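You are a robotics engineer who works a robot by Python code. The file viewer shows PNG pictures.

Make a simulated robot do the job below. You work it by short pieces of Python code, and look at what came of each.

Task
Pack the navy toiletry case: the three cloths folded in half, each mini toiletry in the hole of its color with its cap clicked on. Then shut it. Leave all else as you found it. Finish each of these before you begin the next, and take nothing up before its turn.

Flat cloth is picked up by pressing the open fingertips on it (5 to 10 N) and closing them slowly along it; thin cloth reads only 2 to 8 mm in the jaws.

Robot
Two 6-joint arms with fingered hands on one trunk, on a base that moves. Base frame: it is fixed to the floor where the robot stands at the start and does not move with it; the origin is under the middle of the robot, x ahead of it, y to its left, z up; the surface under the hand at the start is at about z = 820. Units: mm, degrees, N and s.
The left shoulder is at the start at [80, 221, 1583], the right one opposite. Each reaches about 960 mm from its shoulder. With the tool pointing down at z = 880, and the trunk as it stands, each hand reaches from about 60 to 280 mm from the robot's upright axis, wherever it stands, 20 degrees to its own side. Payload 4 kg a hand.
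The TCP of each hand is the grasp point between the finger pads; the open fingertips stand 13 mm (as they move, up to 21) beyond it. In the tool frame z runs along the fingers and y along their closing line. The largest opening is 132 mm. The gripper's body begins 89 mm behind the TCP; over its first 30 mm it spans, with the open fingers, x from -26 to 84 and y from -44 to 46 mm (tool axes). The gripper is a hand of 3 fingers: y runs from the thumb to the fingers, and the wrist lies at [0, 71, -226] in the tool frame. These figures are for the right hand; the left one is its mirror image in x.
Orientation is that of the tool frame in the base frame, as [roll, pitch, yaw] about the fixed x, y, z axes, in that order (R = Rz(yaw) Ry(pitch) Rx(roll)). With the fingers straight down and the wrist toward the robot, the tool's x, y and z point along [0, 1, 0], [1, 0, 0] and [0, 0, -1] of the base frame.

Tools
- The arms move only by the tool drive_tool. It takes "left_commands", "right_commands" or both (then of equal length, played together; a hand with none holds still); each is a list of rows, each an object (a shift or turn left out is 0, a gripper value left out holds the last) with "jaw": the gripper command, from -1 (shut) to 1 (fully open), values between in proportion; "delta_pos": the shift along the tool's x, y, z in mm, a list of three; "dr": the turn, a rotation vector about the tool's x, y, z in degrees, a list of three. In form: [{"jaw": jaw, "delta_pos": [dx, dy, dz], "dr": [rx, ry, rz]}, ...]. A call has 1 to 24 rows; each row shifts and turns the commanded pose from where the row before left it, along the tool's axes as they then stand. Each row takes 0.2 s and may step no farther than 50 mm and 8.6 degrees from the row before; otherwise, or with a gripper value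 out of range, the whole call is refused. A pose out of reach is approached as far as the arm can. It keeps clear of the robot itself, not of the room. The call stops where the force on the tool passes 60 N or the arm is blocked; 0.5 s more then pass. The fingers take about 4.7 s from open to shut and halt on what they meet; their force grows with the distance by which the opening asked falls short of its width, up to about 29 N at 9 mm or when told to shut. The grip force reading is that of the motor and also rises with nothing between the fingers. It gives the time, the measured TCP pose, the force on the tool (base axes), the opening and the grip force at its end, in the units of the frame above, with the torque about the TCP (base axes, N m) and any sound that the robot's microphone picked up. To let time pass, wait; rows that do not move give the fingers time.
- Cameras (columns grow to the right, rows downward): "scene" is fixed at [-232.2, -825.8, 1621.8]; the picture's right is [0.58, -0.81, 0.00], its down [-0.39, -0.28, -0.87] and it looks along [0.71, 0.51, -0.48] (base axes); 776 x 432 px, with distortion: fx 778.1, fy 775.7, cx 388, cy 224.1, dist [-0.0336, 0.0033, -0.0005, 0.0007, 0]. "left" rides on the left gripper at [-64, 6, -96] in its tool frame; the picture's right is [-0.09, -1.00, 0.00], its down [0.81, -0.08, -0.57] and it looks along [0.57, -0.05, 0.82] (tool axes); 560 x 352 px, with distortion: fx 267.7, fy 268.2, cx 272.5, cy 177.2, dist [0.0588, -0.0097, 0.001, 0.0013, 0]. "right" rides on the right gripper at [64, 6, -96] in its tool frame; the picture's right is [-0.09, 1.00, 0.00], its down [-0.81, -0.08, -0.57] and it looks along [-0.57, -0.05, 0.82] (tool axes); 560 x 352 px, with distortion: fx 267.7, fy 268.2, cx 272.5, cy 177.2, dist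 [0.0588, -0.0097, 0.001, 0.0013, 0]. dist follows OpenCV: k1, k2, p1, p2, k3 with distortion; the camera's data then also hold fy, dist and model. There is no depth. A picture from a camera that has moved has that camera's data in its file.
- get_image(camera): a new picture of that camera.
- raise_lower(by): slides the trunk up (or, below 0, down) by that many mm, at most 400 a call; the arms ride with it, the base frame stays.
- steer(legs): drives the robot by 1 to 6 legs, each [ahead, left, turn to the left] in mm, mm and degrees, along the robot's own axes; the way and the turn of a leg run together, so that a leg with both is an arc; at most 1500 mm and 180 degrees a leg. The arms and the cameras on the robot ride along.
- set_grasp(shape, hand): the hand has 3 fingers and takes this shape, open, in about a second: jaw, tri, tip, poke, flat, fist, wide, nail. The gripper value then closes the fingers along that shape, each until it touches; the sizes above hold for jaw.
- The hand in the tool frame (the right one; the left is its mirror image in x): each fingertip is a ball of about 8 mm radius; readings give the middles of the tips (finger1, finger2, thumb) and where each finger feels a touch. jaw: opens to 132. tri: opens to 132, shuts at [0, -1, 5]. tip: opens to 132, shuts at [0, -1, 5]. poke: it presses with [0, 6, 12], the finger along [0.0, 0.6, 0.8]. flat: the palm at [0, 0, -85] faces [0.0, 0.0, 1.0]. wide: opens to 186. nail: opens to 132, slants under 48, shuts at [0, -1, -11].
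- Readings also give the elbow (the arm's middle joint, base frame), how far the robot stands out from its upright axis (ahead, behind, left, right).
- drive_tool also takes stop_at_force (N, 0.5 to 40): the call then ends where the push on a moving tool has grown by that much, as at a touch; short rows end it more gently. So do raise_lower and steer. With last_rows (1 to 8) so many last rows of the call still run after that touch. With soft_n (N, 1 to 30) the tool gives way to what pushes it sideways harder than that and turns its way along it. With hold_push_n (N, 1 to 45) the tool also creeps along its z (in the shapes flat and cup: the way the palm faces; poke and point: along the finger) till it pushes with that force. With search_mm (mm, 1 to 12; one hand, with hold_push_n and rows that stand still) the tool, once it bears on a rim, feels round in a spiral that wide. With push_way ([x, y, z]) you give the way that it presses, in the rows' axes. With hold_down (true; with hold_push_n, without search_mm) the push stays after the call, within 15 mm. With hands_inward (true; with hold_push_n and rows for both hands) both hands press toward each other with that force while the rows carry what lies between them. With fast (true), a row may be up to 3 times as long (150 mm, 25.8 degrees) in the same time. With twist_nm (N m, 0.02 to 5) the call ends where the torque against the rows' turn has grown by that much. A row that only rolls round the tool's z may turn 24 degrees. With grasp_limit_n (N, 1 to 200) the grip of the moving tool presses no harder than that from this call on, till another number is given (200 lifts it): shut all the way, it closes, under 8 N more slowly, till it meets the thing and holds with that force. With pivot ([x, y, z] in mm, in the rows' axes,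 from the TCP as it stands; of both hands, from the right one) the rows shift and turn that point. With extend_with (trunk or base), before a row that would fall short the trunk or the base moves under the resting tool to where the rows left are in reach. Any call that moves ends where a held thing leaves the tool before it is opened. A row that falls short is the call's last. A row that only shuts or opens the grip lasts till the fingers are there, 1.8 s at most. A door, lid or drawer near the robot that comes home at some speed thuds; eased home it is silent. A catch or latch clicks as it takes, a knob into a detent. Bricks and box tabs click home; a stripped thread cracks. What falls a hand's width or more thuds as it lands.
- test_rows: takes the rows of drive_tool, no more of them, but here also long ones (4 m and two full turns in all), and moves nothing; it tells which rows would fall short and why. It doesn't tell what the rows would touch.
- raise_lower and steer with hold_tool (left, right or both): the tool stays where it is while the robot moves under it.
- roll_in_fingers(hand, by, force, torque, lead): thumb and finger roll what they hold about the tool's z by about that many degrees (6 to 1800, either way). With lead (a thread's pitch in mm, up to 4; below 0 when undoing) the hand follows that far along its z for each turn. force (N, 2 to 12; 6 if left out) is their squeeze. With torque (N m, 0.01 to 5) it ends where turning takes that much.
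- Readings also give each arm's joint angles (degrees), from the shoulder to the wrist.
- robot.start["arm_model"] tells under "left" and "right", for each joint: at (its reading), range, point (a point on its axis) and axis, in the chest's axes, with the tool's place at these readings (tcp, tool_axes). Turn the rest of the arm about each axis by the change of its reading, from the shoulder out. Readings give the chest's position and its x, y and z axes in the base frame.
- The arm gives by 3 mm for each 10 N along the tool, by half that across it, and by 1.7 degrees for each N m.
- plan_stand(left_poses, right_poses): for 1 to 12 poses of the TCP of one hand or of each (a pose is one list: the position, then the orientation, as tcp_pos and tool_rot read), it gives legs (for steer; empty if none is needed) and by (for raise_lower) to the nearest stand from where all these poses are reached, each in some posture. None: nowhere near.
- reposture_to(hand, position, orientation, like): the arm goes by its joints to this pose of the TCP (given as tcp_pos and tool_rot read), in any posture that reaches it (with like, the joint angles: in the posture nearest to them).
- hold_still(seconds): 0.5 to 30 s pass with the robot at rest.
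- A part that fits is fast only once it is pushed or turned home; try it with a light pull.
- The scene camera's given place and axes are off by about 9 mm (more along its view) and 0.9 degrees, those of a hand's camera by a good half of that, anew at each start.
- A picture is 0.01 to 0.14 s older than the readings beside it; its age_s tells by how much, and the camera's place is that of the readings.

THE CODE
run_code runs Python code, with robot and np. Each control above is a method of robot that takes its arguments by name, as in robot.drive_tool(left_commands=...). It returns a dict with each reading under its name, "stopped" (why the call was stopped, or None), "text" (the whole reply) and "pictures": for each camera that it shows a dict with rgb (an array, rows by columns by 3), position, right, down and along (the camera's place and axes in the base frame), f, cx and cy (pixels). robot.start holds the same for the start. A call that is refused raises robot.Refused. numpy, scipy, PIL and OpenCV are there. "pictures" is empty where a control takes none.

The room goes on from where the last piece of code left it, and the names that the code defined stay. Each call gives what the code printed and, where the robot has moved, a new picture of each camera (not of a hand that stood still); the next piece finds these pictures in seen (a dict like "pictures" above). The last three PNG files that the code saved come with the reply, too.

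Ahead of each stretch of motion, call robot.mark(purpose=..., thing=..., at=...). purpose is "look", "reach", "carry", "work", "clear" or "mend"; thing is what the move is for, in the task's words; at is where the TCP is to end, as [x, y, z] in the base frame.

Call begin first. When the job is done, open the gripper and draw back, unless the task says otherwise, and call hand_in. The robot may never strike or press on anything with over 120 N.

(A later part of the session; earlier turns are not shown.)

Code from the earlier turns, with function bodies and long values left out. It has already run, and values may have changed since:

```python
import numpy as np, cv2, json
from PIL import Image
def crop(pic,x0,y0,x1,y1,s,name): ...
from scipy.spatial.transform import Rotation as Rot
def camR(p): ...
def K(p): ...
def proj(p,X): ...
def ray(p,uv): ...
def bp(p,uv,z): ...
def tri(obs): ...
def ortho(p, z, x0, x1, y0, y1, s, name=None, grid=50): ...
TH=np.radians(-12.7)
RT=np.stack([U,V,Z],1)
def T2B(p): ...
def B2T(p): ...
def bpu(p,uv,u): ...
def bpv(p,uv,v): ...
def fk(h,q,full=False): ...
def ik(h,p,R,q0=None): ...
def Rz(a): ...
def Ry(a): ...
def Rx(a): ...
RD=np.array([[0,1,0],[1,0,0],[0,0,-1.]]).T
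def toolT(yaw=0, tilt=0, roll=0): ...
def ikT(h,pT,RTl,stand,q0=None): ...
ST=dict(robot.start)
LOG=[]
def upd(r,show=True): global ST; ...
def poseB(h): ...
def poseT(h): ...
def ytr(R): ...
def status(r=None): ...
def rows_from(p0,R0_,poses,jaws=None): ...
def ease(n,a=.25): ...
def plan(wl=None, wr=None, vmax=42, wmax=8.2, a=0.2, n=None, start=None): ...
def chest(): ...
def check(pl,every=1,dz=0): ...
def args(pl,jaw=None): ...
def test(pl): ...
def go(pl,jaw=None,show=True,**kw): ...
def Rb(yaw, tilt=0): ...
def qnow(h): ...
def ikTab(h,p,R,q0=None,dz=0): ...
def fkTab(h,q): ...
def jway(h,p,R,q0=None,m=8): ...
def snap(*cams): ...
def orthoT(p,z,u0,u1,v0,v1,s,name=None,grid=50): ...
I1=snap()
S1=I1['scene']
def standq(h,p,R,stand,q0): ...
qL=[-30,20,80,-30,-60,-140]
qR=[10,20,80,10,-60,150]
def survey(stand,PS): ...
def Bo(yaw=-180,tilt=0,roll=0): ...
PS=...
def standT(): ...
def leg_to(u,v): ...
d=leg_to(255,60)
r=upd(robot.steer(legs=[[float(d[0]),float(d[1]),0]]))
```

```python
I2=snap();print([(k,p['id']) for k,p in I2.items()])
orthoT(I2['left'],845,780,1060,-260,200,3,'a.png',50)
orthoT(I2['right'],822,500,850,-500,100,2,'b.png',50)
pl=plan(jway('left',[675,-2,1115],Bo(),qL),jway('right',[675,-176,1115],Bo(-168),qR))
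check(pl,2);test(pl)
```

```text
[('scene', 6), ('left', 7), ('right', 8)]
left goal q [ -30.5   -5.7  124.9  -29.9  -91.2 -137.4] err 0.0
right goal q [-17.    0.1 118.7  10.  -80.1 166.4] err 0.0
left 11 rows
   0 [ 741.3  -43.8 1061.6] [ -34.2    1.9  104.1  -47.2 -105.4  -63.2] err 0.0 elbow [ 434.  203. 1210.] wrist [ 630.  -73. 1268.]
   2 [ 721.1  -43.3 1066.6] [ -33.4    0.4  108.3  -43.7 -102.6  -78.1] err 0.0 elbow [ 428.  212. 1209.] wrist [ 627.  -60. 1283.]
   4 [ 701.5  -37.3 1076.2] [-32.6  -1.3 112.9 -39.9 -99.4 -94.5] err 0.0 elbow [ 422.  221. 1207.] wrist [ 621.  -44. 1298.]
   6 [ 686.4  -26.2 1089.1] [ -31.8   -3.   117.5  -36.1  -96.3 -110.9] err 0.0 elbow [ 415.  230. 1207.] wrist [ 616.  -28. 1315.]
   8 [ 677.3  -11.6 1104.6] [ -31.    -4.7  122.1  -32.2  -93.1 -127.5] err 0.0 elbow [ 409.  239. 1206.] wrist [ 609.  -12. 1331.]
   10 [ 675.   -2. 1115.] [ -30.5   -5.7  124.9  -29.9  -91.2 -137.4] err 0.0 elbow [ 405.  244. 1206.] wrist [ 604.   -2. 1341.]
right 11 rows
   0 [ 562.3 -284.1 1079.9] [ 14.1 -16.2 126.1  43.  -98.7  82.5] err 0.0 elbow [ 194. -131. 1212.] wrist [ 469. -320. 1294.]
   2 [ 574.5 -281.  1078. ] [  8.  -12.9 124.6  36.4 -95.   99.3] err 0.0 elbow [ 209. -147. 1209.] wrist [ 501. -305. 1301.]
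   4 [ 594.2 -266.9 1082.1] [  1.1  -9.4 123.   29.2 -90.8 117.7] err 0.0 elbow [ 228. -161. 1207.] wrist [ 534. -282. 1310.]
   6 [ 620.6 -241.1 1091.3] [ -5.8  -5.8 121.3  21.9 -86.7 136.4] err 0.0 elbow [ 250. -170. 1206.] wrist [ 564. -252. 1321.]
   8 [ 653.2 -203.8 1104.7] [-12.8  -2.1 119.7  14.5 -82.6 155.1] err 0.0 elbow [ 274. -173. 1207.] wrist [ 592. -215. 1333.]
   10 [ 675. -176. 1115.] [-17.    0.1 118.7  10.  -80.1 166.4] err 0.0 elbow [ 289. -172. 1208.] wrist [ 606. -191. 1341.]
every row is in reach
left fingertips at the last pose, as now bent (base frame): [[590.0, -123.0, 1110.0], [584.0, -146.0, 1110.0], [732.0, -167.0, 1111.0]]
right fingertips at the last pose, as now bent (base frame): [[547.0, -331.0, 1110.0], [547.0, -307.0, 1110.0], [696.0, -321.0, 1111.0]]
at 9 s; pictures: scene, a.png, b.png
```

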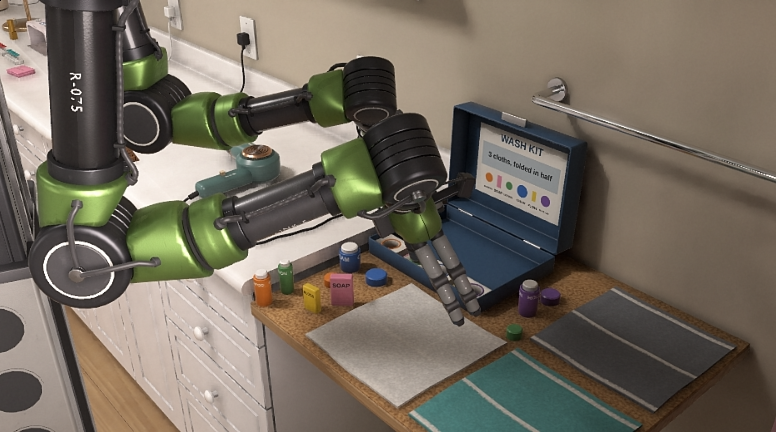

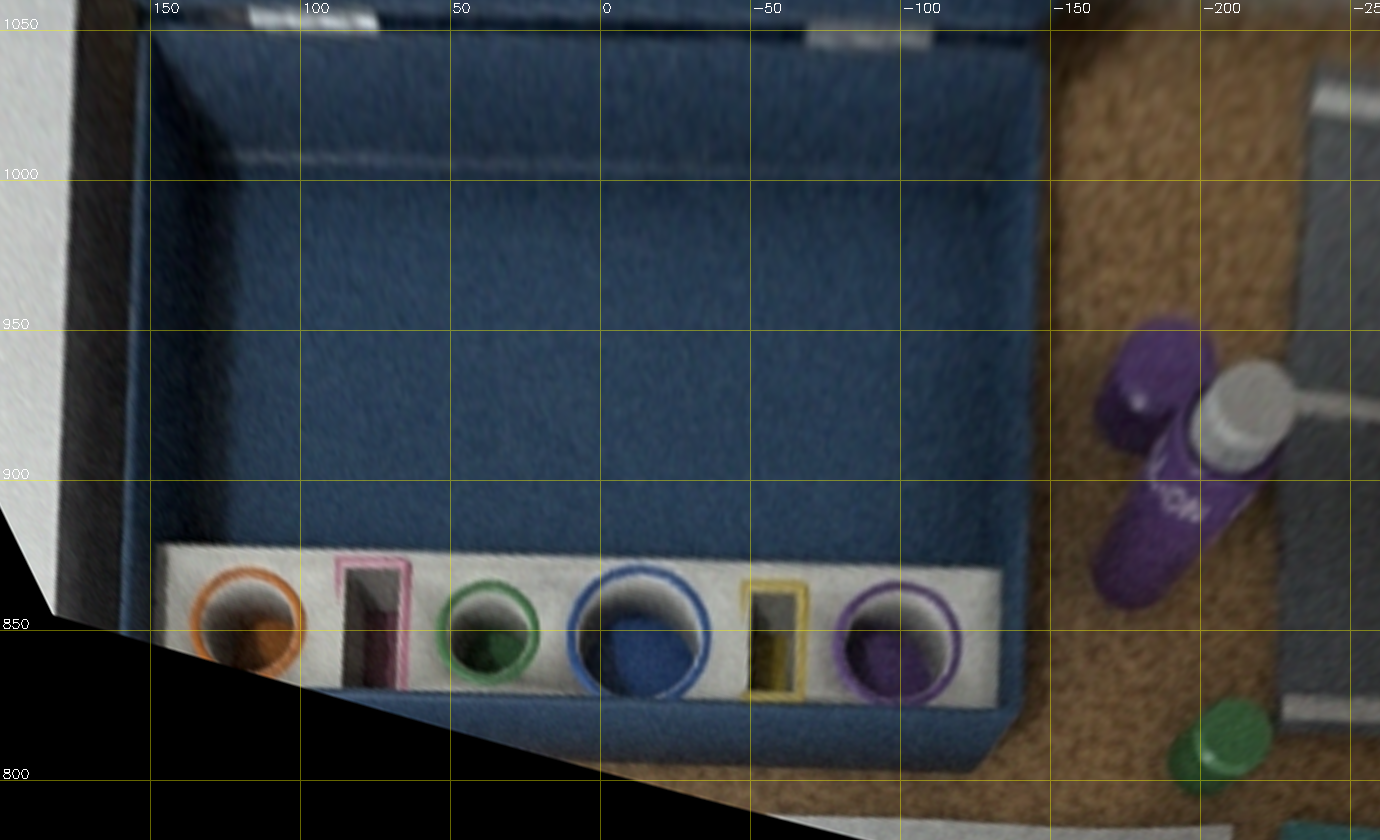

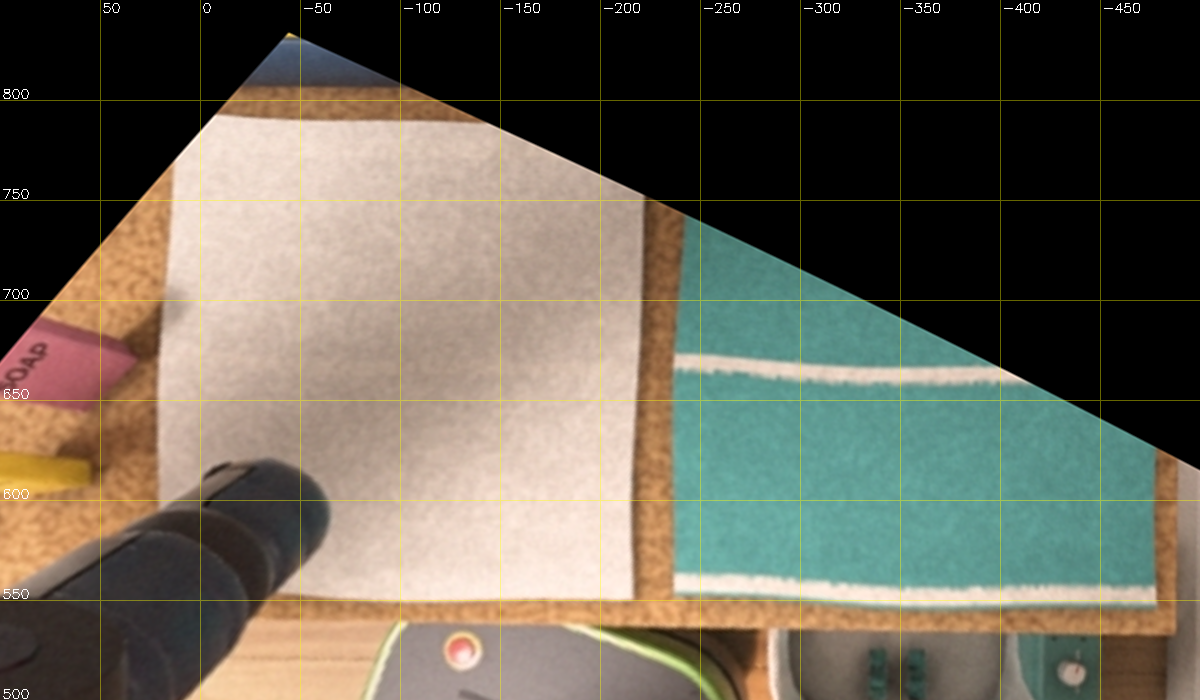

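```python
def J(w): return float(np.clip(w/66.-1,-1,1))
pl=plan(jway('left',[671,-13,1115],Bo(),qL),jway('right',[671,-187,1115],Bo(-170),qR))
robot.mark(purpose="reach",thing="white cloth",at=list(T2B([671,-13,905])))
r=go(pl,J(72));print(ST['left_fingertips'],ST['right_fingertips'])
I3=snap()
r=upd(robot.raise_lower(by=-210));print(r['text'])
I4=snap()
print([(k,p['id']) for k,p in {**I3}.items()],[(k,p['id']) for k,p in I4.items()])
im=np.vstack([np.hstack([I3['left']['rgb'],I3['right']['rgb']])]);Image.fromarray(im).resize((1680,528),Image.LANCZOS).save('a.png')
```

```text
left goal q [ -32.2   -4.8  123.9  -30.7  -92.  -136. ] err 0.0
right goal q [-15.6  -0.5 119.3   9.6 -80.1 166.9] err 0.0
t 11.6 stopped: None
  left T [ 672.5  -12.5 1114.9] ytr [-179.9   -0.1    0.1] F [-1.1 -0.8 -0.7] w 72.3 g 0.0 q [ -32.5   -5.4  124.9  -30.9  -92.1 -135.8]
  right T [ 672.5 -186.5 1115. ] ytr [-169.9   -0.     0. ] F [-0.   0.6 -0.7] w 72.3 g 0.0 q [-16.   -0.9 120.2   9.4 -80.3 167.1]
[[-11.5, 44.0, 4.9], [11.9, 43.5, 4.8], [-0.5, -45.3, 4.5]] [[12.0, 44.5, 4.6], [-11.5, 43.4, 5.8], [0.1, -45.2, 3.7]]
t 14.6 stopped: None
  left T [672.7 -12.3 906.3] ytr [179.9  -0.    0.2] F [-0.7 -0.3  0.5] w 72.3 g 0.0 q [ -32.4   -5.4  125.   -30.8  -92.1 -136.1]
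  right T [ 672.2 -186.3  906.2] ytr [-169.8   -0.     0. ] F [ 0.2  0.6 -0.2] w 72.3 g 0.1 q [-16.   -1.  120.3   9.5 -80.3 167.1]
clock: 14.6
left_tcp_pos: [653.5, -159.9, 906.3]
left_tool_rot: [180.0, -0.2, -102.8]
left_ft_force: [-0.7, -0.1, 0.5]
left_ft_torque: [0.02, -0.12, 0.0]
left_gripper_width: 72.3
left_gripper_force: 0.0
left_shape: jaw
left_fingertips: [[-11.5, 44.0, 4.9], [11.9, 43.5, 4.8], [-0.5, -45.3, 4.5]]
left_joint angles: [-32.4, -5.4, 0.0, 125.0, -30.8, -92.1, -136.1]
left_elbow: [452.0, 145.0, 997.0]
right_tcp_pos: [614.8, -329.5, 906.2]
right_tool_rot: [-180.0, 0.0, -92.5]
right_ft_force: [0.3, 0.5, -0.2]
right_ft_torque: [-0.07, 0.04, -0.01]
right_gripper_width: 72.3
right_gripper_force: 0.1
right_shape: jaw
right_fingertips: [[12.0, 44.5, 4.6], [-11.5, 43.4, 5.8], [0.1, -45.2, 3.7]]
right_joint angles: [-16.0, -1.0, 0.0, 120.3, 9.5, -80.3, 167.1]
right_elbow: [240.0, -232.0, 998.0]
trunk travel left (down, up): [-625.0, 215.0]
robot x, y, heading: [264.2, 4.3, -32.9]
stands out: [550.0, 290.0, 320.0, 310.0]
chest position: [265.2, 4.7, 1373.4]
chest axes: [[0.8377, -0.5462, -0.0018], [0.5462, 0.8377, 0.0001], [0.0014, -0.001, 1.0]]
[('scene', 9), ('left', 10), ('right', 11)] [('scene', 12), ('left', 13), ('right', 14)]
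at 15 s; pictures: scene, right, left, a.png
```

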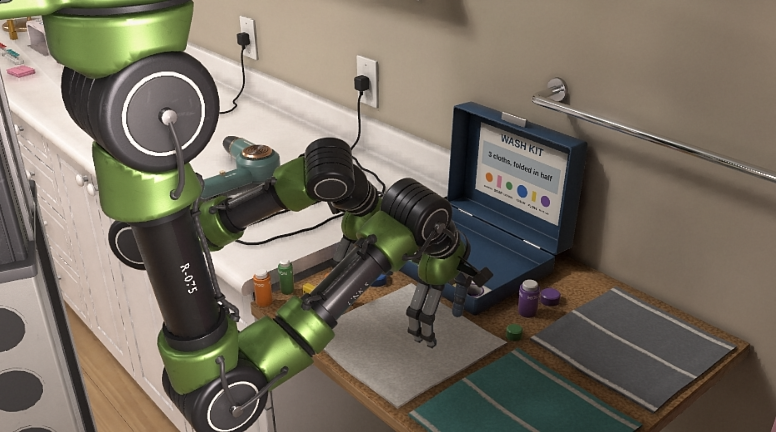

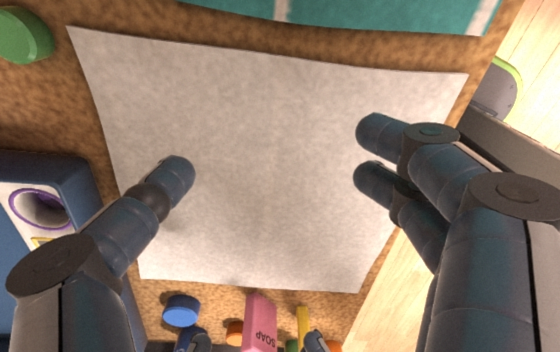

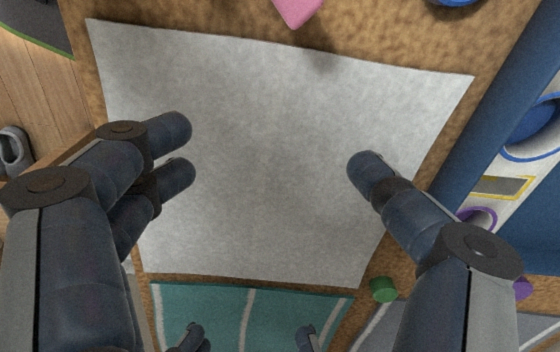

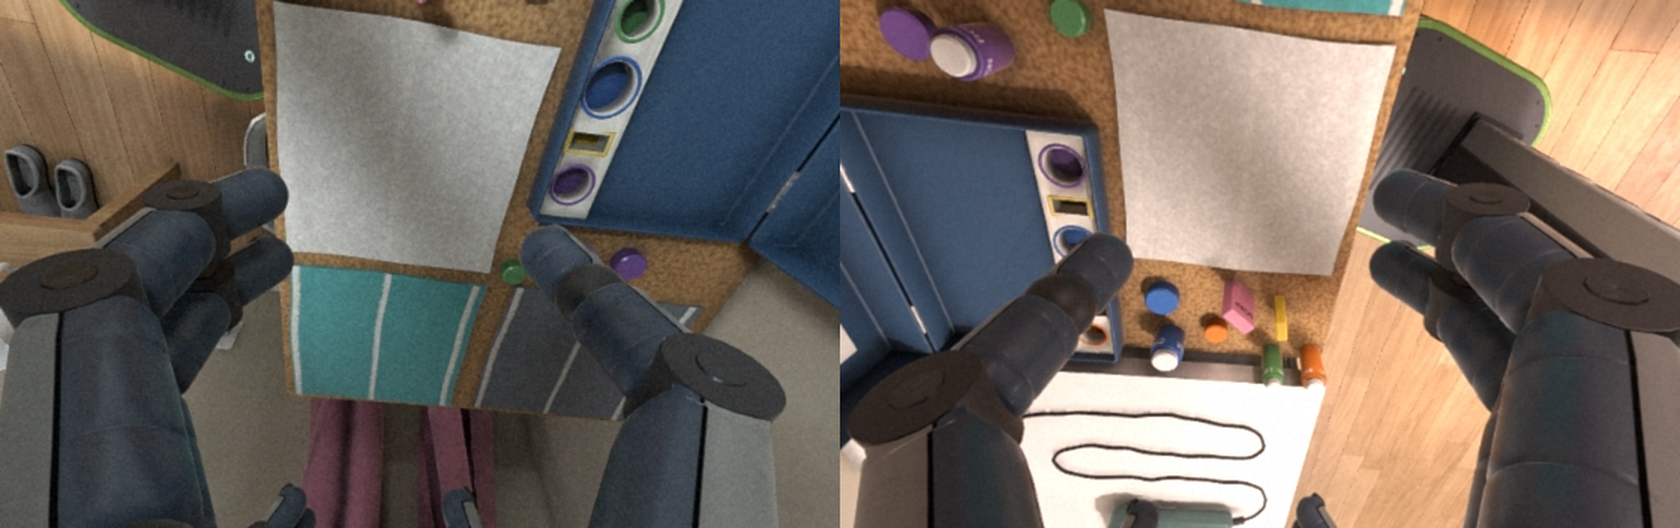

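```python
CAL={k:np.zeros(6) for k in('scene','left','right')}
def cor(p,cam,c=None):
    # corrected camera, in TABLE frame
    c=CAL[cam] if c is None else c
    R=camR(p);R=Rot.from_matrix(R).as_matrix()
    q=dict(p);q['position']=B2T(p['position']+R.T@c[3:])
    R2=Rot.from_rotvec(np.radians(c[:3])).as_matrix()@R@RT
    q['right'],q['down'],q['along']=R2
    return q
def C(i): return cor(LOG[i]['pic'],LOG[i]['cam'])
def gray(p): return cv2.cvtColor(p['rgb'],cv2.COLOR_RGB2GRAY).astype(np.float32)
def patch(q,g,u,v,z,half,s):
    n=int(2*half*s);a=(np.arange(n)-(n-1)/2)/s
    UU,VV=np.meshgrid(u-a,v-a,indexing='ij')
    uv=proj(q,np.stack([UU,VV,np.full_like(UU,z)],-1)).reshape(n,n,2).astype(np.float32)
    H,W=g.shape[:2]
    if uv[...,0].min()<1 or uv[...,1].min()<1 or uv[...,0].max()>W-2 or uv[...,1].max()>H-2: return None
    return cv2.remap(g,uv[...,0],uv[...,1],cv2.INTER_CUBIC)
def resol(q,X):
    a=proj(q,[X,X+np.array([1,0,0]),X+np.array([0,1,0])]);return np.linalg.svd(np.array([a[1]-a[0],a[2]-a[0]]))[1][1]
def match(ids,pts,z,half=16,srch=14,thr=.72,s=2):
    Q={i:C(i) for i in ids};G={i:gray(LOG[i]['pic']) for i in ids};tracks=[]
    for (u,v) in pts:
        big={i:patch(Q[i],G[i],u,v,z,half+srch,s) for i in ids};big={i:b for i,b in big.items() if b is not None}
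        if len(big)<2: continue
        big={i:cv2.GaussianBlur(b,(0,0),2)-cv2.GaussianBlur(b,(0,0),12) for i,b in big.items()}
        best=[]
        for ref in sorted(big,key=lambda i:-resol(Q[i],np.array([u,v,z])))[:4]:
            t=big[ref][srch*s:-srch*s,srch*s:-srch*s]
            if t.std()<1.5: continue
            gx,gy=np.gradient(t);M=np.array([[(gx*gx).sum(),(gx*gy).sum()],[(gx*gy).sum(),(gy*gy).sum()]]);ev=np.linalg.eigvalsh(M)
            if ev[0]<.18*ev[1]: continue
            tr=[(ref,proj(Q[ref],[u,v,z])[0])]
            for i in big:
                if i==ref:continue
                m=cv2.matchTemplate(big[i],t,cv2.TM_CCOEFF_NORMED);r,c=np.unravel_index(m.argmax(),m.shape)
                if m[r,c]<thr or min(r,c)<1 or max(r,c)>m.shape[0]-2: continue
                dr=.5*(m[r-1,c]-m[r+1,c])/(m[r-1,c]-2*m[r,c]+m[r+1,c]);dc=.5*(m[r,c-1]-m[r,c+1])/(m[r,c-1]-2*m[r,c]+m[r,c+1])
                tr.append((i,proj(Q[i],[u-(r+dr-srch*s)/s,v-(c+dc-srch*s)/s,z])[0]))
            if len(tr)>len(best):best=tr
        if len(best)>=2: tracks.append(dict(X=np.array([u,v,z],float),obs=best))
    return tracks
ids=[1,2,3,4,5,7,8,10,11,13,14]
pts=[(551,20),(551,-217),(791,14),(790,-222),(552,-238),(790,-240),(548,-478),(788,-478),(828,-236),(1068,-240),(667,-237),(660,-478),(948,-238)]
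pts+=[(u,v) for u in range(570,800,22) for v in range(40,160,22)]+[(u,v) for u in range(810,1080,22) for v in(-150,-172,-194,-216)]+[(u,v) for u in range(580,780,30) for v in range(-450,10,30)]
TR=match(ids,pts,821,thr=.6)
print(len(TR));import collections
print(collections.Counter(i for t in TR for i,_ in t['obs']))
for t in TR[:14]: print(t['X'],[(i,(bp(C(i),uv,821)-t['X'])[:2].round(1).tolist()) for i,uv in t['obs']])
```

```text
186
Counter({3: 131, 10: 113, 11: 106, 14: 79, 8: 65, 13: 61, 7: 41, 4: 32, 1: 23, 5: 5})
[551.  20. 821.] [(3, [0.0, 0.0]), (11, [1.9, -3.1])]
[ 551. -217.  821.] [(5, [-0.0, 0.0]), (10, [-2.0, 0.5]), (13, [-2.2, 1.5]), (14, [-3.3, 3.3])]
[791.  14. 821.] [(13, [-0.0, -0.0]), (3, [-2.1, 12.7]), (4, [6.4, 0.1]), (11, [-6.7, 8.0]), (14, [0.6, 9.2])]
[ 790. -222.  821.] [(13, [-0.0, 0.0]), (3, [3.3, 11.9]), (10, [-0.1, -1.8])]
[ 552. -238.  821.] [(8, [-0.0, -0.0]), (5, [4.0, -0.0]), (10, [-0.4, 1.7]), (13, [0.6, 1.6])]
[ 790. -240.  821.] [(13, [-0.0, 0.0]), (3, [3.8, 11.4]), (10, [-0.3, -1.9])]
[ 548. -478.  821.] [(8, [0.0, -0.0]), (1, [3.3, 0.6]), (10, [-3.7, 2.9])]
[ 788. -478.  821.] [(1, [-0.0, 0.0]), (10, [-12.1, 2.2])]
[ 828. -236.  821.] [(10, [-0.0, 0.0]), (7, [6.5, -2.2]), (13, [-0.6, -3.6])]
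[1068. -240.  821.] [(10, [0.0, -0.0]), (7, [6.5, -2.9])]
[ 667. -237.  821.] [(8, [0.0, 0.0]), (3, [1.9, 9.7]), (10, [-0.5, -1.0]), (13, [0.2, 0.4])]
[ 660. -478.  821.] [(1, [-0.0, 0.0]), (10, [-9.1, 1.6])]
[570.  40. 821.] [(14, [0.0, -0.0]), (3, [6.7, -0.1]), (11, [0.0, -2.5])]
[570.  62. 821.] [(14, [0.0, -0.0]), (3, [-7.5, 1.8]), (11, [-1.6, 1.2])]
at 15 s; pictures: none, as the robot has not moved
```

```python
from scipy.sparse import lil_matrix
PERR={}  # per picture correction: rot(3, deg, table axes), shift(3)
def corp(i,c,e):
    q=cor(LOG[i]['pic'],LOG[i]['cam'],c)
    if e is not None:
        R=camR(q)@Rot.from_rotvec(np.radians(e[:3])).as_matrix().T
        q['right'],q['down'],q['along']=R;q['position']=q['position']+e[3:]
    return q
def C(i,own=True): return corp(i,CAL[LOG[i]['cam']],PERR.get(i) if own else None)
ZT=[821.]
def ba(tracks,sig_pose=(.08,.6),zprior=(821,5),verbose=True,nfev=40):
    ids=sorted({i for t in tracks for i,_ in t['obs']});hid=[i for i in ids if LOG[i]['cam']!='scene']
    cams=['scene','left','right'];o_e=19;o_p=o_e+6*len(hid)
    x0=np.r_[np.concatenate([CAL[c] for c in cams]),ZT[0],np.concatenate([PERR.get(i,np.zeros(6)) for i in hid]),np.concatenate([t['X'] for t in tracks])]
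    by={i:([],[],[]) for i in ids}
    for k,t in enumerate(tracks):
        for i,uv in t['obs']: by[i][0].append(k);by[i][1].append(uv);by[i][2].append(t.get('sig',.4))
    plane=np.array([t.get('plane',True) for t in tracks]);dz=np.array([t.get('dz',0.) for t in tracks])
    pri=np.r_[[.55]*3,[5,5,8],([.33]*3+[3.2]*3)*2]
    def f(x,parts=False):
        X=x[o_p:].reshape(-1,3);res=[]
        for i in ids:
            ci=cams.index(LOG[i]['cam']);e=x[o_e+6*hid.index(i):][:6] if i in hid else None
            r=(proj(corp(i,x[6*ci:6*ci+6],e),X[by[i][0]])-np.array(by[i][1]))
            if parts: res.append(r);continue
            r=r/np.array(by[i][2])[:,None];n=np.linalg.norm(r,axis=1,keepdims=True)+1e-9
            res.append((r*np.sqrt(4*np.log1p(n**2/4))/n).ravel())
        if parts:return res
        return np.r_[np.concatenate(res),x[:18]/pri,(x[18]-zprior[0])/zprior[1],(x[o_e:o_p].reshape(-1,6)/np.repeat(sig_pose,3)).ravel(),np.where(plane,(X[:,2]-x[18]-dz)/1.,0)]
    n=len(f(x0));S=lil_matrix((n,len(x0)),dtype=int);r=0
    for i in ids:
        ci=cams.index(LOG[i]['cam'])
        for k in by[i][0]:
            S[r:r+2,6*ci:6*ci+6]=1;S[r:r+2,o_p+3*k:o_p+3*k+3]=1
            if i in hid:S[r:r+2,o_e+6*hid.index(i):o_e+6*hid.index(i)+6]=1
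            r+=2
    for k in range(o_p):S[r+k,k]=1
    r+=o_p
    for k in range(len(tracks)):S[r+k,18]=1;S[r+k,o_p+3*k+2]=1
    from scipy.optimize._numdiff import approx_derivative,group_columns
    import scipy.sparse as sp, scipy.sparse.linalg as spl
    S=S.tocsr();grp=group_columns(S);x=x0.copy();lam=1e-3;c0=(f(x)**2).sum()
    for it in range(nfev):
        Jm=approx_derivative(f,x,method='2-point',abs_step=1e-4,sparsity=(S,grp));H=(Jm.T@Jm).tocsc();g=Jm.T@f(x)
        for _ in range(8):
            dx=-spl.spsolve(H+lam*sp.eye(len(x),format='csc'),g);c1=(f(x+dx)**2).sum()
            if c1<c0:break
            lam*=10
        else: break
        x=x+dx;lam=max(lam/10,1e-5);d=c0-c1;c0=c1
        if d<.01:break
    for k,c in enumerate(cams):CAL[c]=x[6*k:6*k+6].copy()
    ZT[0]=x[18]
    for k,i in enumerate(hid):PERR[i]=x[o_e+6*k:o_e+6*k+6].copy()
    for k,t in enumerate(tracks):t['X']=x[o_p+3*k:o_p+3*k+3].copy()
    if verbose:
        lu=spl.splu((H+1e-6*sp.eye(len(x))).tocsc());E=np.zeros((len(x),19));E[np.arange(19),np.arange(19)]=1;sd=np.sqrt(np.diag(lu.solve(E)[:19]))
        with np.printoptions(precision=2):
            for k,c in enumerate(cams):print(c,CAL[c],'+-',sd[6*k:6*k+6])
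            print('zt %.1f +- %.1f cost %.0f it %d'%(ZT[0],sd[18],c0,it))
            for i,r in zip(ids,f(x,True)):print('  ',i,LOG[i]['cam'],len(r),'med px %.2f'%np.median(np.linalg.norm(r,axis=1)),PERR.get(i,''))
def prune(tracks,thr=1.2):
    out=[]
    for t in tracks:
        o=[(i,uv) for i,uv in t['obs'] if np.linalg.norm(proj(C(i),t['X'])[0]-uv)<thr]
        if len(o)>=2: out.append({**t,'obs':o})
    return out
import time;t0=time.time()
ba(TR);print(time.time()-t0)
pts2=pts[:13]+[(u,v) for u in range(560,800,18) for v in range(40,160,18)]+[(u,v) for u in range(805,1080,18) for v in(-150,-168,-186,-204,-222)]+[(u,v) for u in range(575,780,26) for v in range(-460,10,26)]
TR=match(ids,pts2,ZT[0],half=12,srch=4,thr=.7);print(len(TR))
ba(TR,verbose=False);TR=prune(TR);ba(TR);print(time.time()-t0)
```

```text
scene [-0.65 -0.25 -0.74  5.05 13.87  0.04] +- [0.07 0.1  0.06 2.02 1.9  2.04]
left [ 0.05 -0.57 -0.1  -1.35  1.21 -5.57] +- [0.08 0.09 0.08 0.71 1.16 1.07]
right [ 0.12  0.91 -0.32  2.47 -1.41 -1.34] +- [0.08 0.08 0.09 0.47 0.87 1.21]
zt 823.2 +- 1.5 cost 925 it 11
   1 right 23 med px 0.09 [ 0.02  0.   -0.02  0.07 -0.04 -0.29]
   3 scene 131 med px 0.22 
   4 left 32 med px 0.27 [ 0.08 -0.12 -0.1   0.35 -0.1   0.35]
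   5 right 5 med px 0.15 [-0.   -0.01 -0.02  0.12 -0.07 -0.01]
   7 left 41 med px 0.20 [ 0.   -0.09 -0.   -0.56  0.15  0.29]
   8 right 65 med px 0.14 [ 0.02 -0.07 -0.06 -0.17  0.1   0.53]
   10 left 113 med px 0.17 [ 0.08  0.06  0.06 -0.21  0.21 -0.39]
   11 right 106 med px 0.15 [-0.03  0.03  0.03 -0.27 -0.   -0.02]
   13 left 61 med px 0.16 [ 0.14 -0.05  0.08  0.39 -0.1  -0.11]
   14 right 79 med px 0.20 [ 0.13 -0.03  0.04  0.3  -0.02 -0.2 ]
0.6759881973266602
246
scene [-0.72 -0.27 -0.83  4.6  14.85 -2.13] +- [0.06 0.09 0.06 1.82 1.68 1.84]
left [ 0.06 -0.59 -0.13 -1.56  1.17 -5.79] +- [0.08 0.09 0.08 0.66 1.13 1.04]
right [ 0.16  0.97 -0.31  2.71 -1.56 -1.49] +- [0.07 0.07 0.09 0.43 0.83 1.18]
zt 823.2 +- 1.5 cost 549 it 2
   1 right 32 med px 0.10 [ 0.05  0.01 -0.02  0.04 -0.1  -0.64]
   3 scene 180 med px 0.20 
   4 left 41 med px 0.24 [ 0.07 -0.14 -0.05  0.5  -0.26  0.23]
   5 right 10 med px 0.20 [ 0.02 -0.03 -0.04  0.26  0.09  0.09]
   7 left 48 med px 0.19 [ 0.02 -0.11 -0.03 -0.75  0.32  0.51]
   8 right 106 med px 0.15 [ 0.04 -0.09 -0.04 -0.28 -0.01  0.48]
   10 left 116 med px 0.17 [ 0.1   0.05  0.04 -0.21  0.15 -0.45]
   11 right 152 med px 0.17 [-0.01  0.05  0.02 -0.38 -0.08  0.21]
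   13 left 60 med px 0.17 [ 0.15 -0.04  0.09  0.48 -0.1  -0.19]
   14 right 112 med px 0.20 [ 0.17 -0.01  0.05  0.36  0.12 -0.09]
3.9717156887054443
at 15 s; pictures: none, as the robot has not moved
```

```python
def show(i,x0,y0,x1,y1,s,name=None,curves=(),gamma=1.):
    im=np.array(Image.fromarray(LOG[i]['pic']['rgb'][y0:y1,x0:x1]).resize(((x1-x0)*s,(y1-y0)*s),Image.BICUBIC))
    if gamma!=1: im=(255*(im/255.)**gamma).astype(np.uint8)
    for c in curves:
        c=(np.asarray(c)-[x0,y0]+.5)*s-.5
        if np.abs(c).max()>2e4: continue
        if len(c)==1: cv2.drawMarker(im,tuple(int(round(a)) for a in c[0]),(255,0,0),cv2.MARKER_CROSS,12,1)
        else: cv2.polylines(im,[np.round(c*16).astype(np.int32)],False,(255,255,0),1,cv2.LINE_AA,4)
    if name:Image.fromarray(im).save(name)
    return im
def ball(q,c,r):
    d=c-q['position'];D=np.linalg.norm(d);d/=D;a=np.cross(d,[.3,.5,.8]);a/=np.linalg.norm(a);b=np.cross(d,a);t=np.linspace(0,2*np.pi,40)
    return proj(q,c-d*r*r/D+r*np.sqrt(1-r*r/D/D)*(np.outer(np.cos(t),a)+np.outer(np.sin(t),b)))
def tipsT(h):
    p,R=poseT(h);return p+np.array(ST[h+'_fingertips'])@R.T
a=show(13,130,90,420,230,5,None,[ball(C(13,False),c,8) for c in tipsT('left')],.7)
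b=show(14,130,90,420,230,5,None,[ball(C(14,False),c,8) for c in tipsT('right')],.7)
Image.fromarray(np.vstack([a,b])).save('a.png')
Image.fromarray(np.hstack([ortho(C(13),ZT[0],520,830,-260,60,2.5,None,25),ortho(C(14),ZT[0],520,830,-260,60,2.5,None,25)])).save('b.png')
```

```text
at 15 s; pictures: a.png, b.png
```

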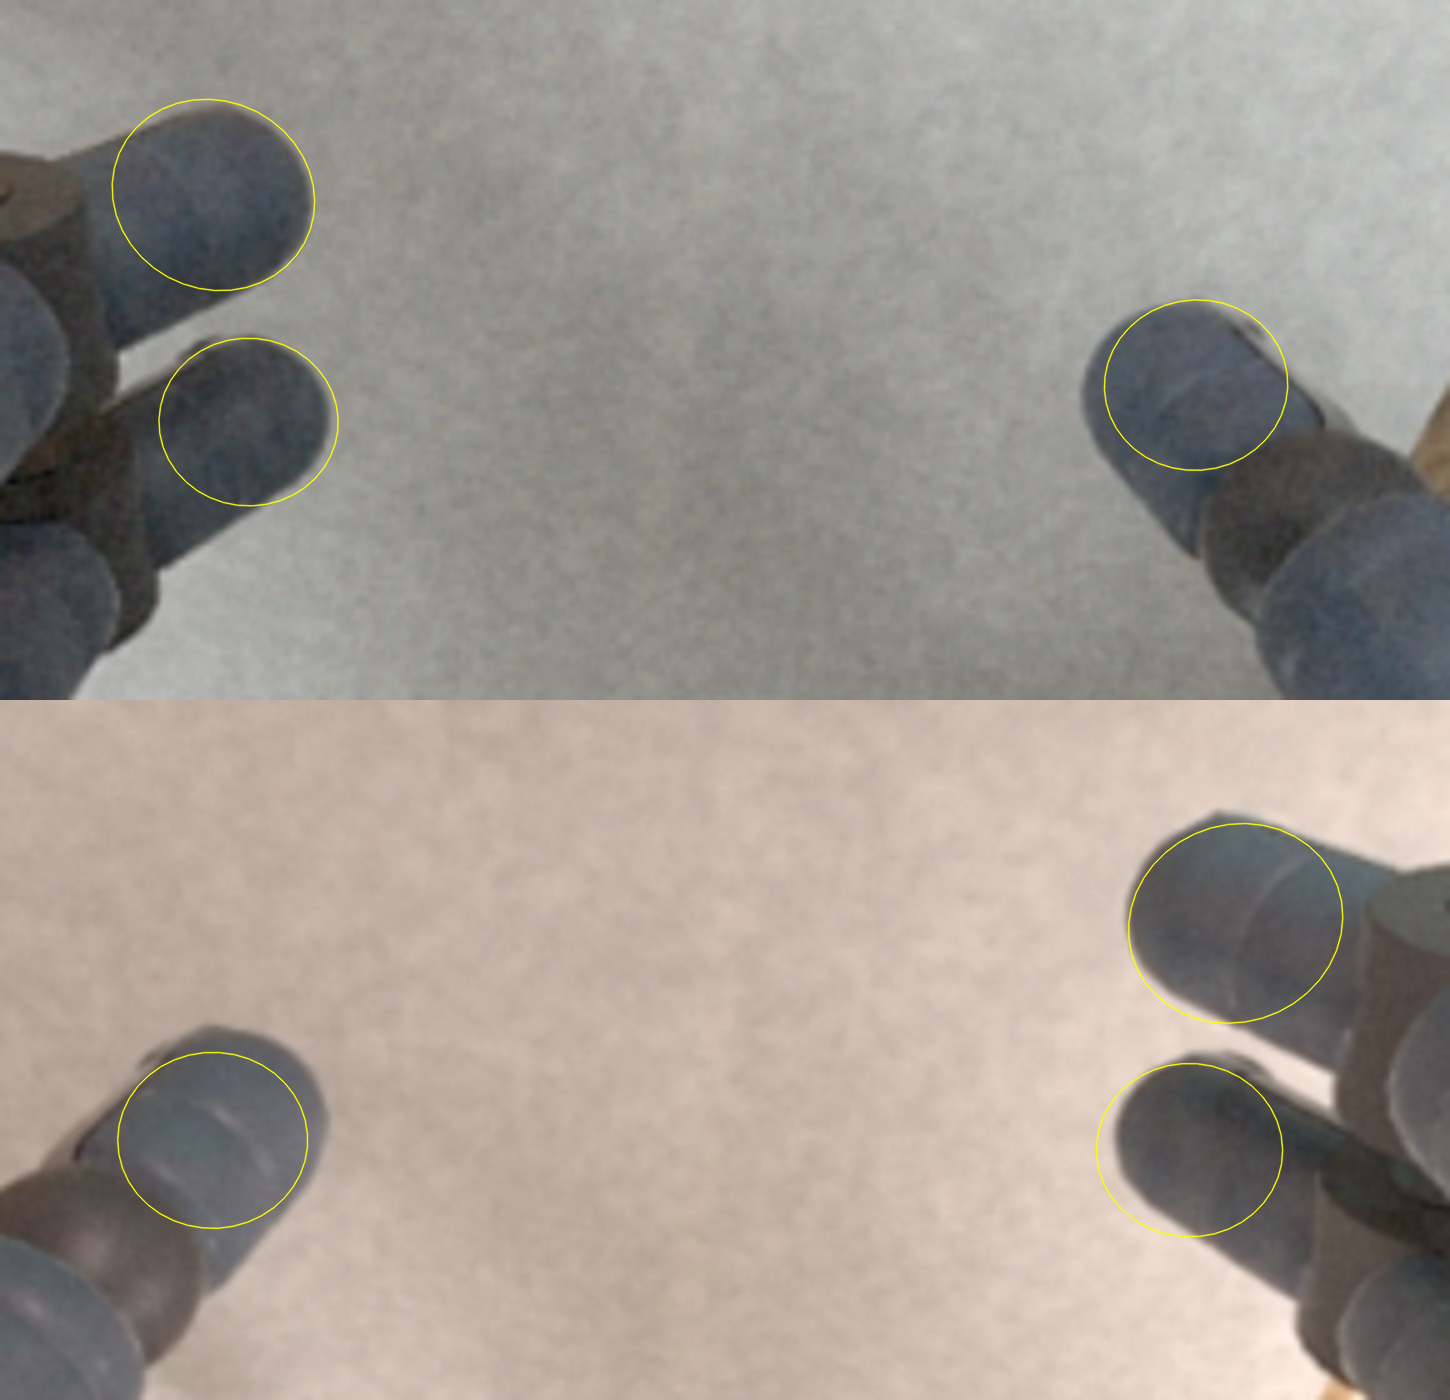

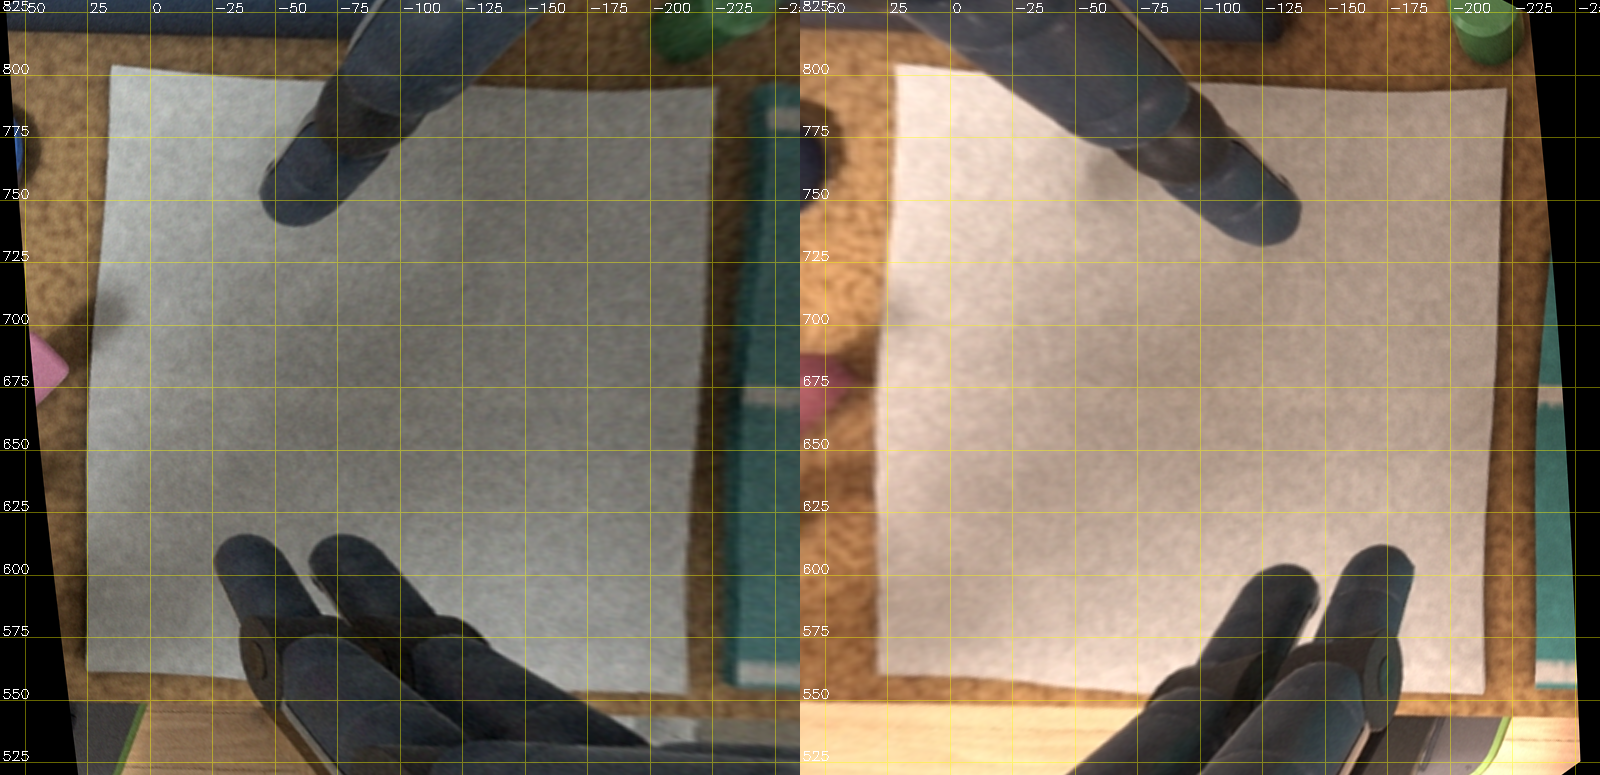

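```python
def still(n,jaw=None): 
    js=jaw if isinstance(jaw,(list,np.ndarray)) else [jaw]*n
    return [dict(delta_pos=[0,0,0],dr=[0,0,0],**({} if j is None else {'jaw':float(j)})) for j in js]
robot.mark(purpose="reach",thing="white cloth",at=list(T2B([680,-11,839])))
pl=plan([([680,-11,846],Bo(-181))],[([673,-185,846],Bo(-170))],vmax=22)
r=go(pl)
r=upd(robot.drive_tool(left_commands=still(6),right_commands=still(6),hold_push_n=7));print(r['text'])
```

```text
t 15.9 stopped: None
  left T [679.6 -11.1 844.5] ytr [179.4  -0.    0. ] F [-0.4 -0.3  0.9] w 72.3 g 0.1 q [ -31.2   -7.9  116.6  -30.2  -82.  -132. ]
  right T [ 672.8 -184.8  845.3] ytr [-170.3    0.2   -0.1] F [ 0.5  0.3 -0.4] w 72.6 g 0.0 q [-16.3  -3.7 112.6   9.4 -70.1 166.1]
t 17.2 stopped: None
  left T [679.  -10.5 837.1] ytr [179.3   0.1   0.1] F [0.5 1.1 5.5] w 71.9 g 0.0 q [ -31.1   -8.1  115.5  -30.2  -80.8 -131.4]
  right T [ 672.8 -184.7  836.7] ytr [-170.3    0.2    0. ] F [-1.1  0.2  8.5] w 71.9 g 0.1 q [-16.3  -3.8 111.1   9.5 -68.5 165.8]
clock: 17.2
left_tcp_pos: [660.1, -159.5, 837.1]
left_tool_rot: [179.9, -0.1, -103.4]
left_ft_force: [0.7, 1.0, 5.5]
left_mean force: [0.18, -0.01, 1.74]
left_ft_torque: [0.04, 0.11, 0.01]
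left_gripper_width: 71.9
left_gripper_force: 0.0
left_shape: jaw
left_fingertips: [[-11.5, 44.0, 4.9], [11.9, 43.5, 4.8], [-0.5, -45.3, 4.5]]
left_joint angles: [-31.1, -8.1, 0.0, 115.5, -30.2, -80.8, -131.4]
left_elbow: [444.0, 161.0, 997.0]
right_tcp_pos: [615.7, -328.1, 836.7]
right_tool_rot: [179.8, 0.0, -93.0]
right_ft_force: [-1.0, 0.4, 8.5]
right_mean force: [0.06, 0.94, 2.59]
right_ft_torque: [-0.17, 0.13, -0.05]
right_gripper_width: 71.9
right_gripper_force: 0.1
right_shape: jaw
right_fingertips: [[12.0, 44.5, 4.6], [-11.4, 45.1, 5.2], [0.1, -45.2, 3.7]]
right_joint angles: [-16.3, -3.8, 0.0, 111.1, 9.5, -68.5, 165.8]
right_elbow: [222.0, -226.0, 997.0]
left joints allow a turn about the tool's z of: [30.0, -50.0]
right joints allow a turn about the tool's z of: [0.0, -90.0]
trunk travel left (down, up): [-625.0, 215.0]
robot x, y, heading: [264.2, 4.3, -32.9]
stands out: [550.0, 290.0, 320.0, 310.0]
chest position: [263.7, 5.9, 1373.7]
chest axes: [[0.8377, -0.5462, -0.0004], [0.5462, 0.8377, -0.0001], [0.0004, -0.0002, 1.0]]
at 17 s; pictures: scene, right, left
```

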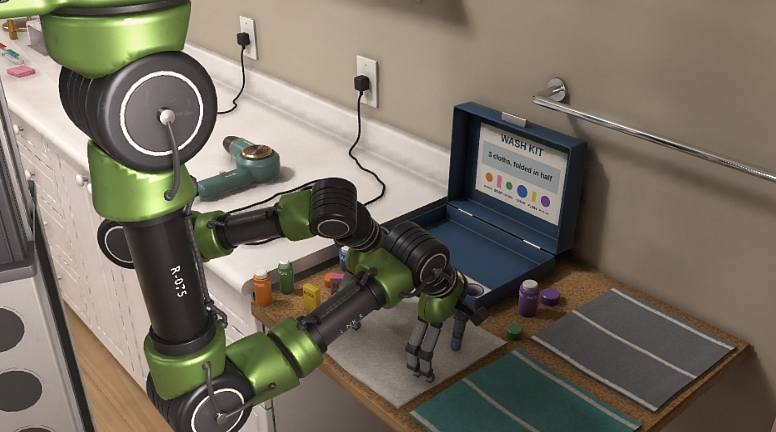

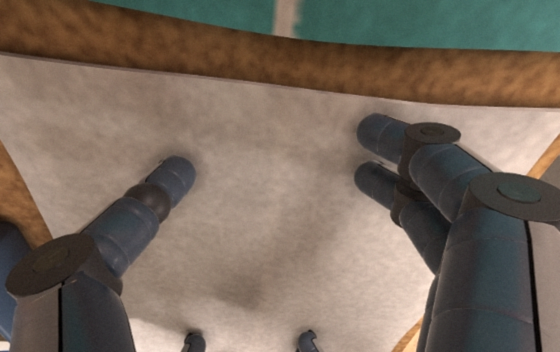

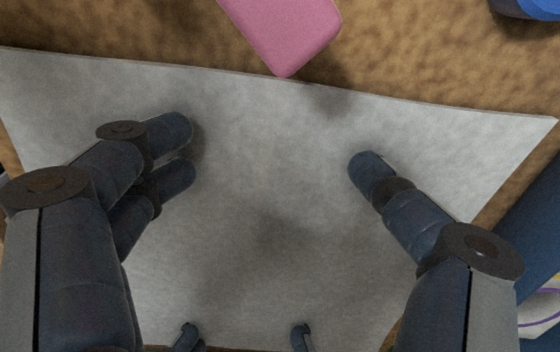

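```python
I5=snap('left','right')
robot.mark(purpose="work",thing="white cloth",at=list(T2B([680,-11,837])))
p,R=poseT('left');lev=rows_from(p,R,[(p,Ry(.6)@R)])
r=upd(robot.drive_tool(left_commands=lev+still(2),right_commands=still(3),hold_push_n=8));print(ST['left_ft_torque'],ST['right_ft_torque'])
js=[J(w) for w in (64,56,48,40,32,24,16)]+[-1,-1,-1]
r=upd(robot.drive_tool(left_commands=still(len(js),js),right_commands=still(len(js),js),hold_push_n=8));print(r['text'])
```

```text
t 18.0 stopped: None
  left T [679.3 -10.4 836.7] ytr [179.4   0.5  -0.1] F [1.  0.3 7.7] w 71.9 g 0.0 q [ -30.8   -7.8  115.2  -29.9  -81.2 -131.8]
  right T [ 672.7 -184.7  836.6] ytr [-170.3    0.2    0. ] F [-1.2  0.2  7.3] w 71.9 g 0.1 q [-16.3  -3.8 111.1   9.4 -68.6 165.9]
[0.01, 0.11, 0.02] [-0.2, 0.18, -0.05]
t 24.1 stopped: None
  left T [677.9 -11.3 834.1] ytr [179.4   0.6  -0.2] F [-3.1 -0.6  8.3] w 12.5 g 30.0 q [ -31.    -7.8  114.8  -30.   -81.  -131.5]
  right T [ 671.3 -185.5  834.1] ytr [-170.3    0.2   -0.1] F [-3.8 -0.7  7.9] w 18.5 g 28.8 q [-16.2  -3.9 110.8   9.6 -68.3 165.7]
clock: 24.1
left_tcp_pos: [658.8, -160.0, 834.1]
left_tool_rot: [179.4, 0.2, -103.3]
left_ft_force: [-3.2, 0.1, 8.3]
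left_mean force: [-0.99, 0.09, 7.5]
left_ft_torque: [0.05, 0.02, 0.02]
left_gripper_width: 12.5
left_gripper_force: 30.0
left_shape: jaw
left_fingertips: [[-12.0, 10.2, 2.6], [12.5, 9.1, 3.5], [-0.1, -6.2, 0.7]]
left_joint angles: [-31.0, -7.8, 0.0, 114.8, -30.0, -81.0, -131.5]
left_elbow: [445.0, 160.0, 997.0]
right_tcp_pos: [614.1, -328.5, 834.1]
right_tool_rot: [179.8, 0.1, -93.0]
right_ft_force: [-3.9, 0.2, 7.9]
right_mean force: [-1.06, 0.6, 7.55]
right_ft_torque: [-0.1, 0.13, -0.01]
right_gripper_width: 18.5
right_gripper_force: 28.8
right_shape: jaw
right_fingertips: [[12.0, 11.0, 3.4], [-12.6, 11.7, 3.5], [0.2, -10.9, 0.5]]
right_joint angles: [-16.2, -3.9, 0.0, 110.8, 9.6, -68.3, 165.7]
right_elbow: [221.0, -226.0, 997.0]
left joints allow a turn about the tool's z of: [30.0, -50.0]
right joints allow a turn about the tool's z of: [0.0, -90.0]
trunk travel left (down, up): [-625.0, 215.0]
robot x, y, heading: [264.1, 4.3, -32.9]
stands out: [530.0, 290.0, 320.0, 310.0]
chest position: [262.4, 5.7, 1373.5]
chest axes: [[0.8377, -0.5462, 0.0003], [0.5462, 0.8377, 0.0005], [-0.0006, -0.0002, 1.0]]
at 24 s; pictures: scene, right, left
```

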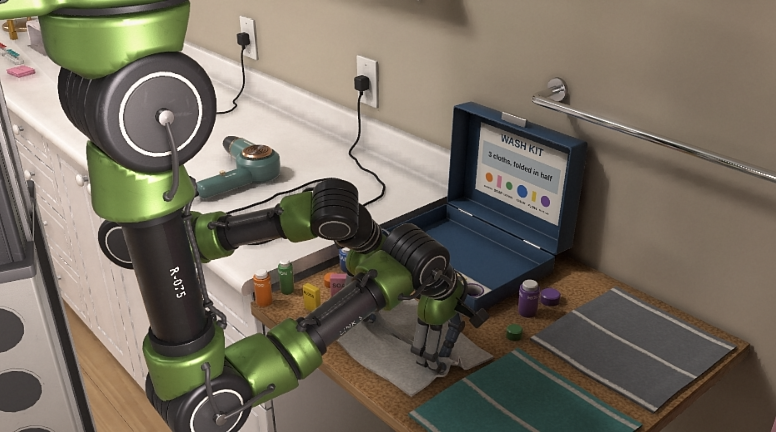

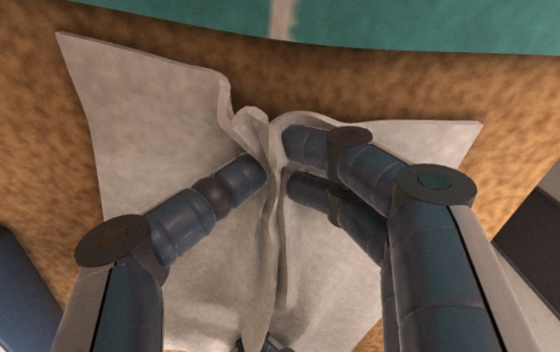

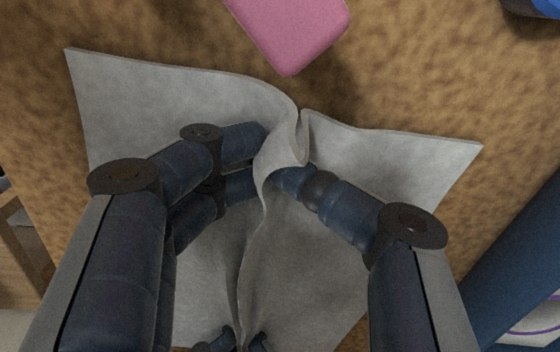

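```python
I6=snap('left','right')
robot.mark(purpose="carry",thing="white cloth",at=list(T2B([720,5,1000])))
pl=plan([([678,-11,900],Bo(-180)),([720,5,1000],Bo(-180,4))],[([673,-186,900],Bo(-169)),([720,-171,1000],Bo(-164,4))],vmax=26)
check(pl,3)
r=go(pl)
I7=snap()
crop(I7['scene'],300,180,560,400,5,'a.png')
```

```text
left 8 rows
   0 [677.9 -11.2 846.5] [ -30.9   -6.9  115.7  -29.8  -82.7 -132.5] err 0.0 elbow [399. 251. 997.] wrist [ 609.  -11. 1073.]
   3 [680.3 -10.  921.5] [ -31.1   -3.4  125.2  -30.7  -93.2 -138.3] err 0.0 elbow [413. 233. 997.] wrist [ 607.  -10. 1146.]
   6 [712.8   2.3 990. ] [ -26.8    3.   130.6  -30.8  -99.4 -147.5] err 0.0 elbow [ 443.  203. 1001.] wrist [ 628.    2. 1211.]
   7 [ 720.    5. 1000.] [ -25.8    4.2  131.1  -30.6 -100.1 -149. ] err 0.0 elbow [ 449.  198. 1003.] wrist [ 634.    5. 1220.]
right 8 rows
   0 [ 671.4 -185.7  846.5] [-15.7  -3.1 111.7  10.1 -70.2 165.3] err 0.0 elbow [ 268. -170.  998.] wrist [ 602. -198. 1072.]
   3 [ 676.3 -185.2  921.5] [-15.4   0.9 120.4  11.1 -82.  165.3] err 0.0 elbow [ 294. -173. 1000.] wrist [ 604. -200. 1146.]
   6 [ 712.2 -173.6  990. ] [-16.8   9.7 121.9  12.3 -89.8 165.4] err 0.0 elbow [ 350. -175. 1011.] wrist [ 630. -192. 1211.]
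   7 [ 720. -171. 1000.] [-17.2  11.4 121.4  12.5 -90.6 165.4] err 0.0 elbow [ 361. -175. 1014.] wrist [ 636. -190. 1220.]
t 26.3 stopped: None
  left T [721.4   5.2 996.4] ytr [179.8  -3.8   0. ] F [-0.5 -1.8 -0.1] w 12.2 g 28.9 q [ -25.8    3.3  131.9  -30.4 -100.  -149. ]
  right T [ 721.  -170.4  997.2] ytr [-163.9   -4.     1. ] F [ 0.3  1.9 -1.4] w 17.8 g 28.8 q [-17.6  10.6 122.6  12.2 -90.4 165.6]
at 26 s; pictures: scene, right, left, a.png
```

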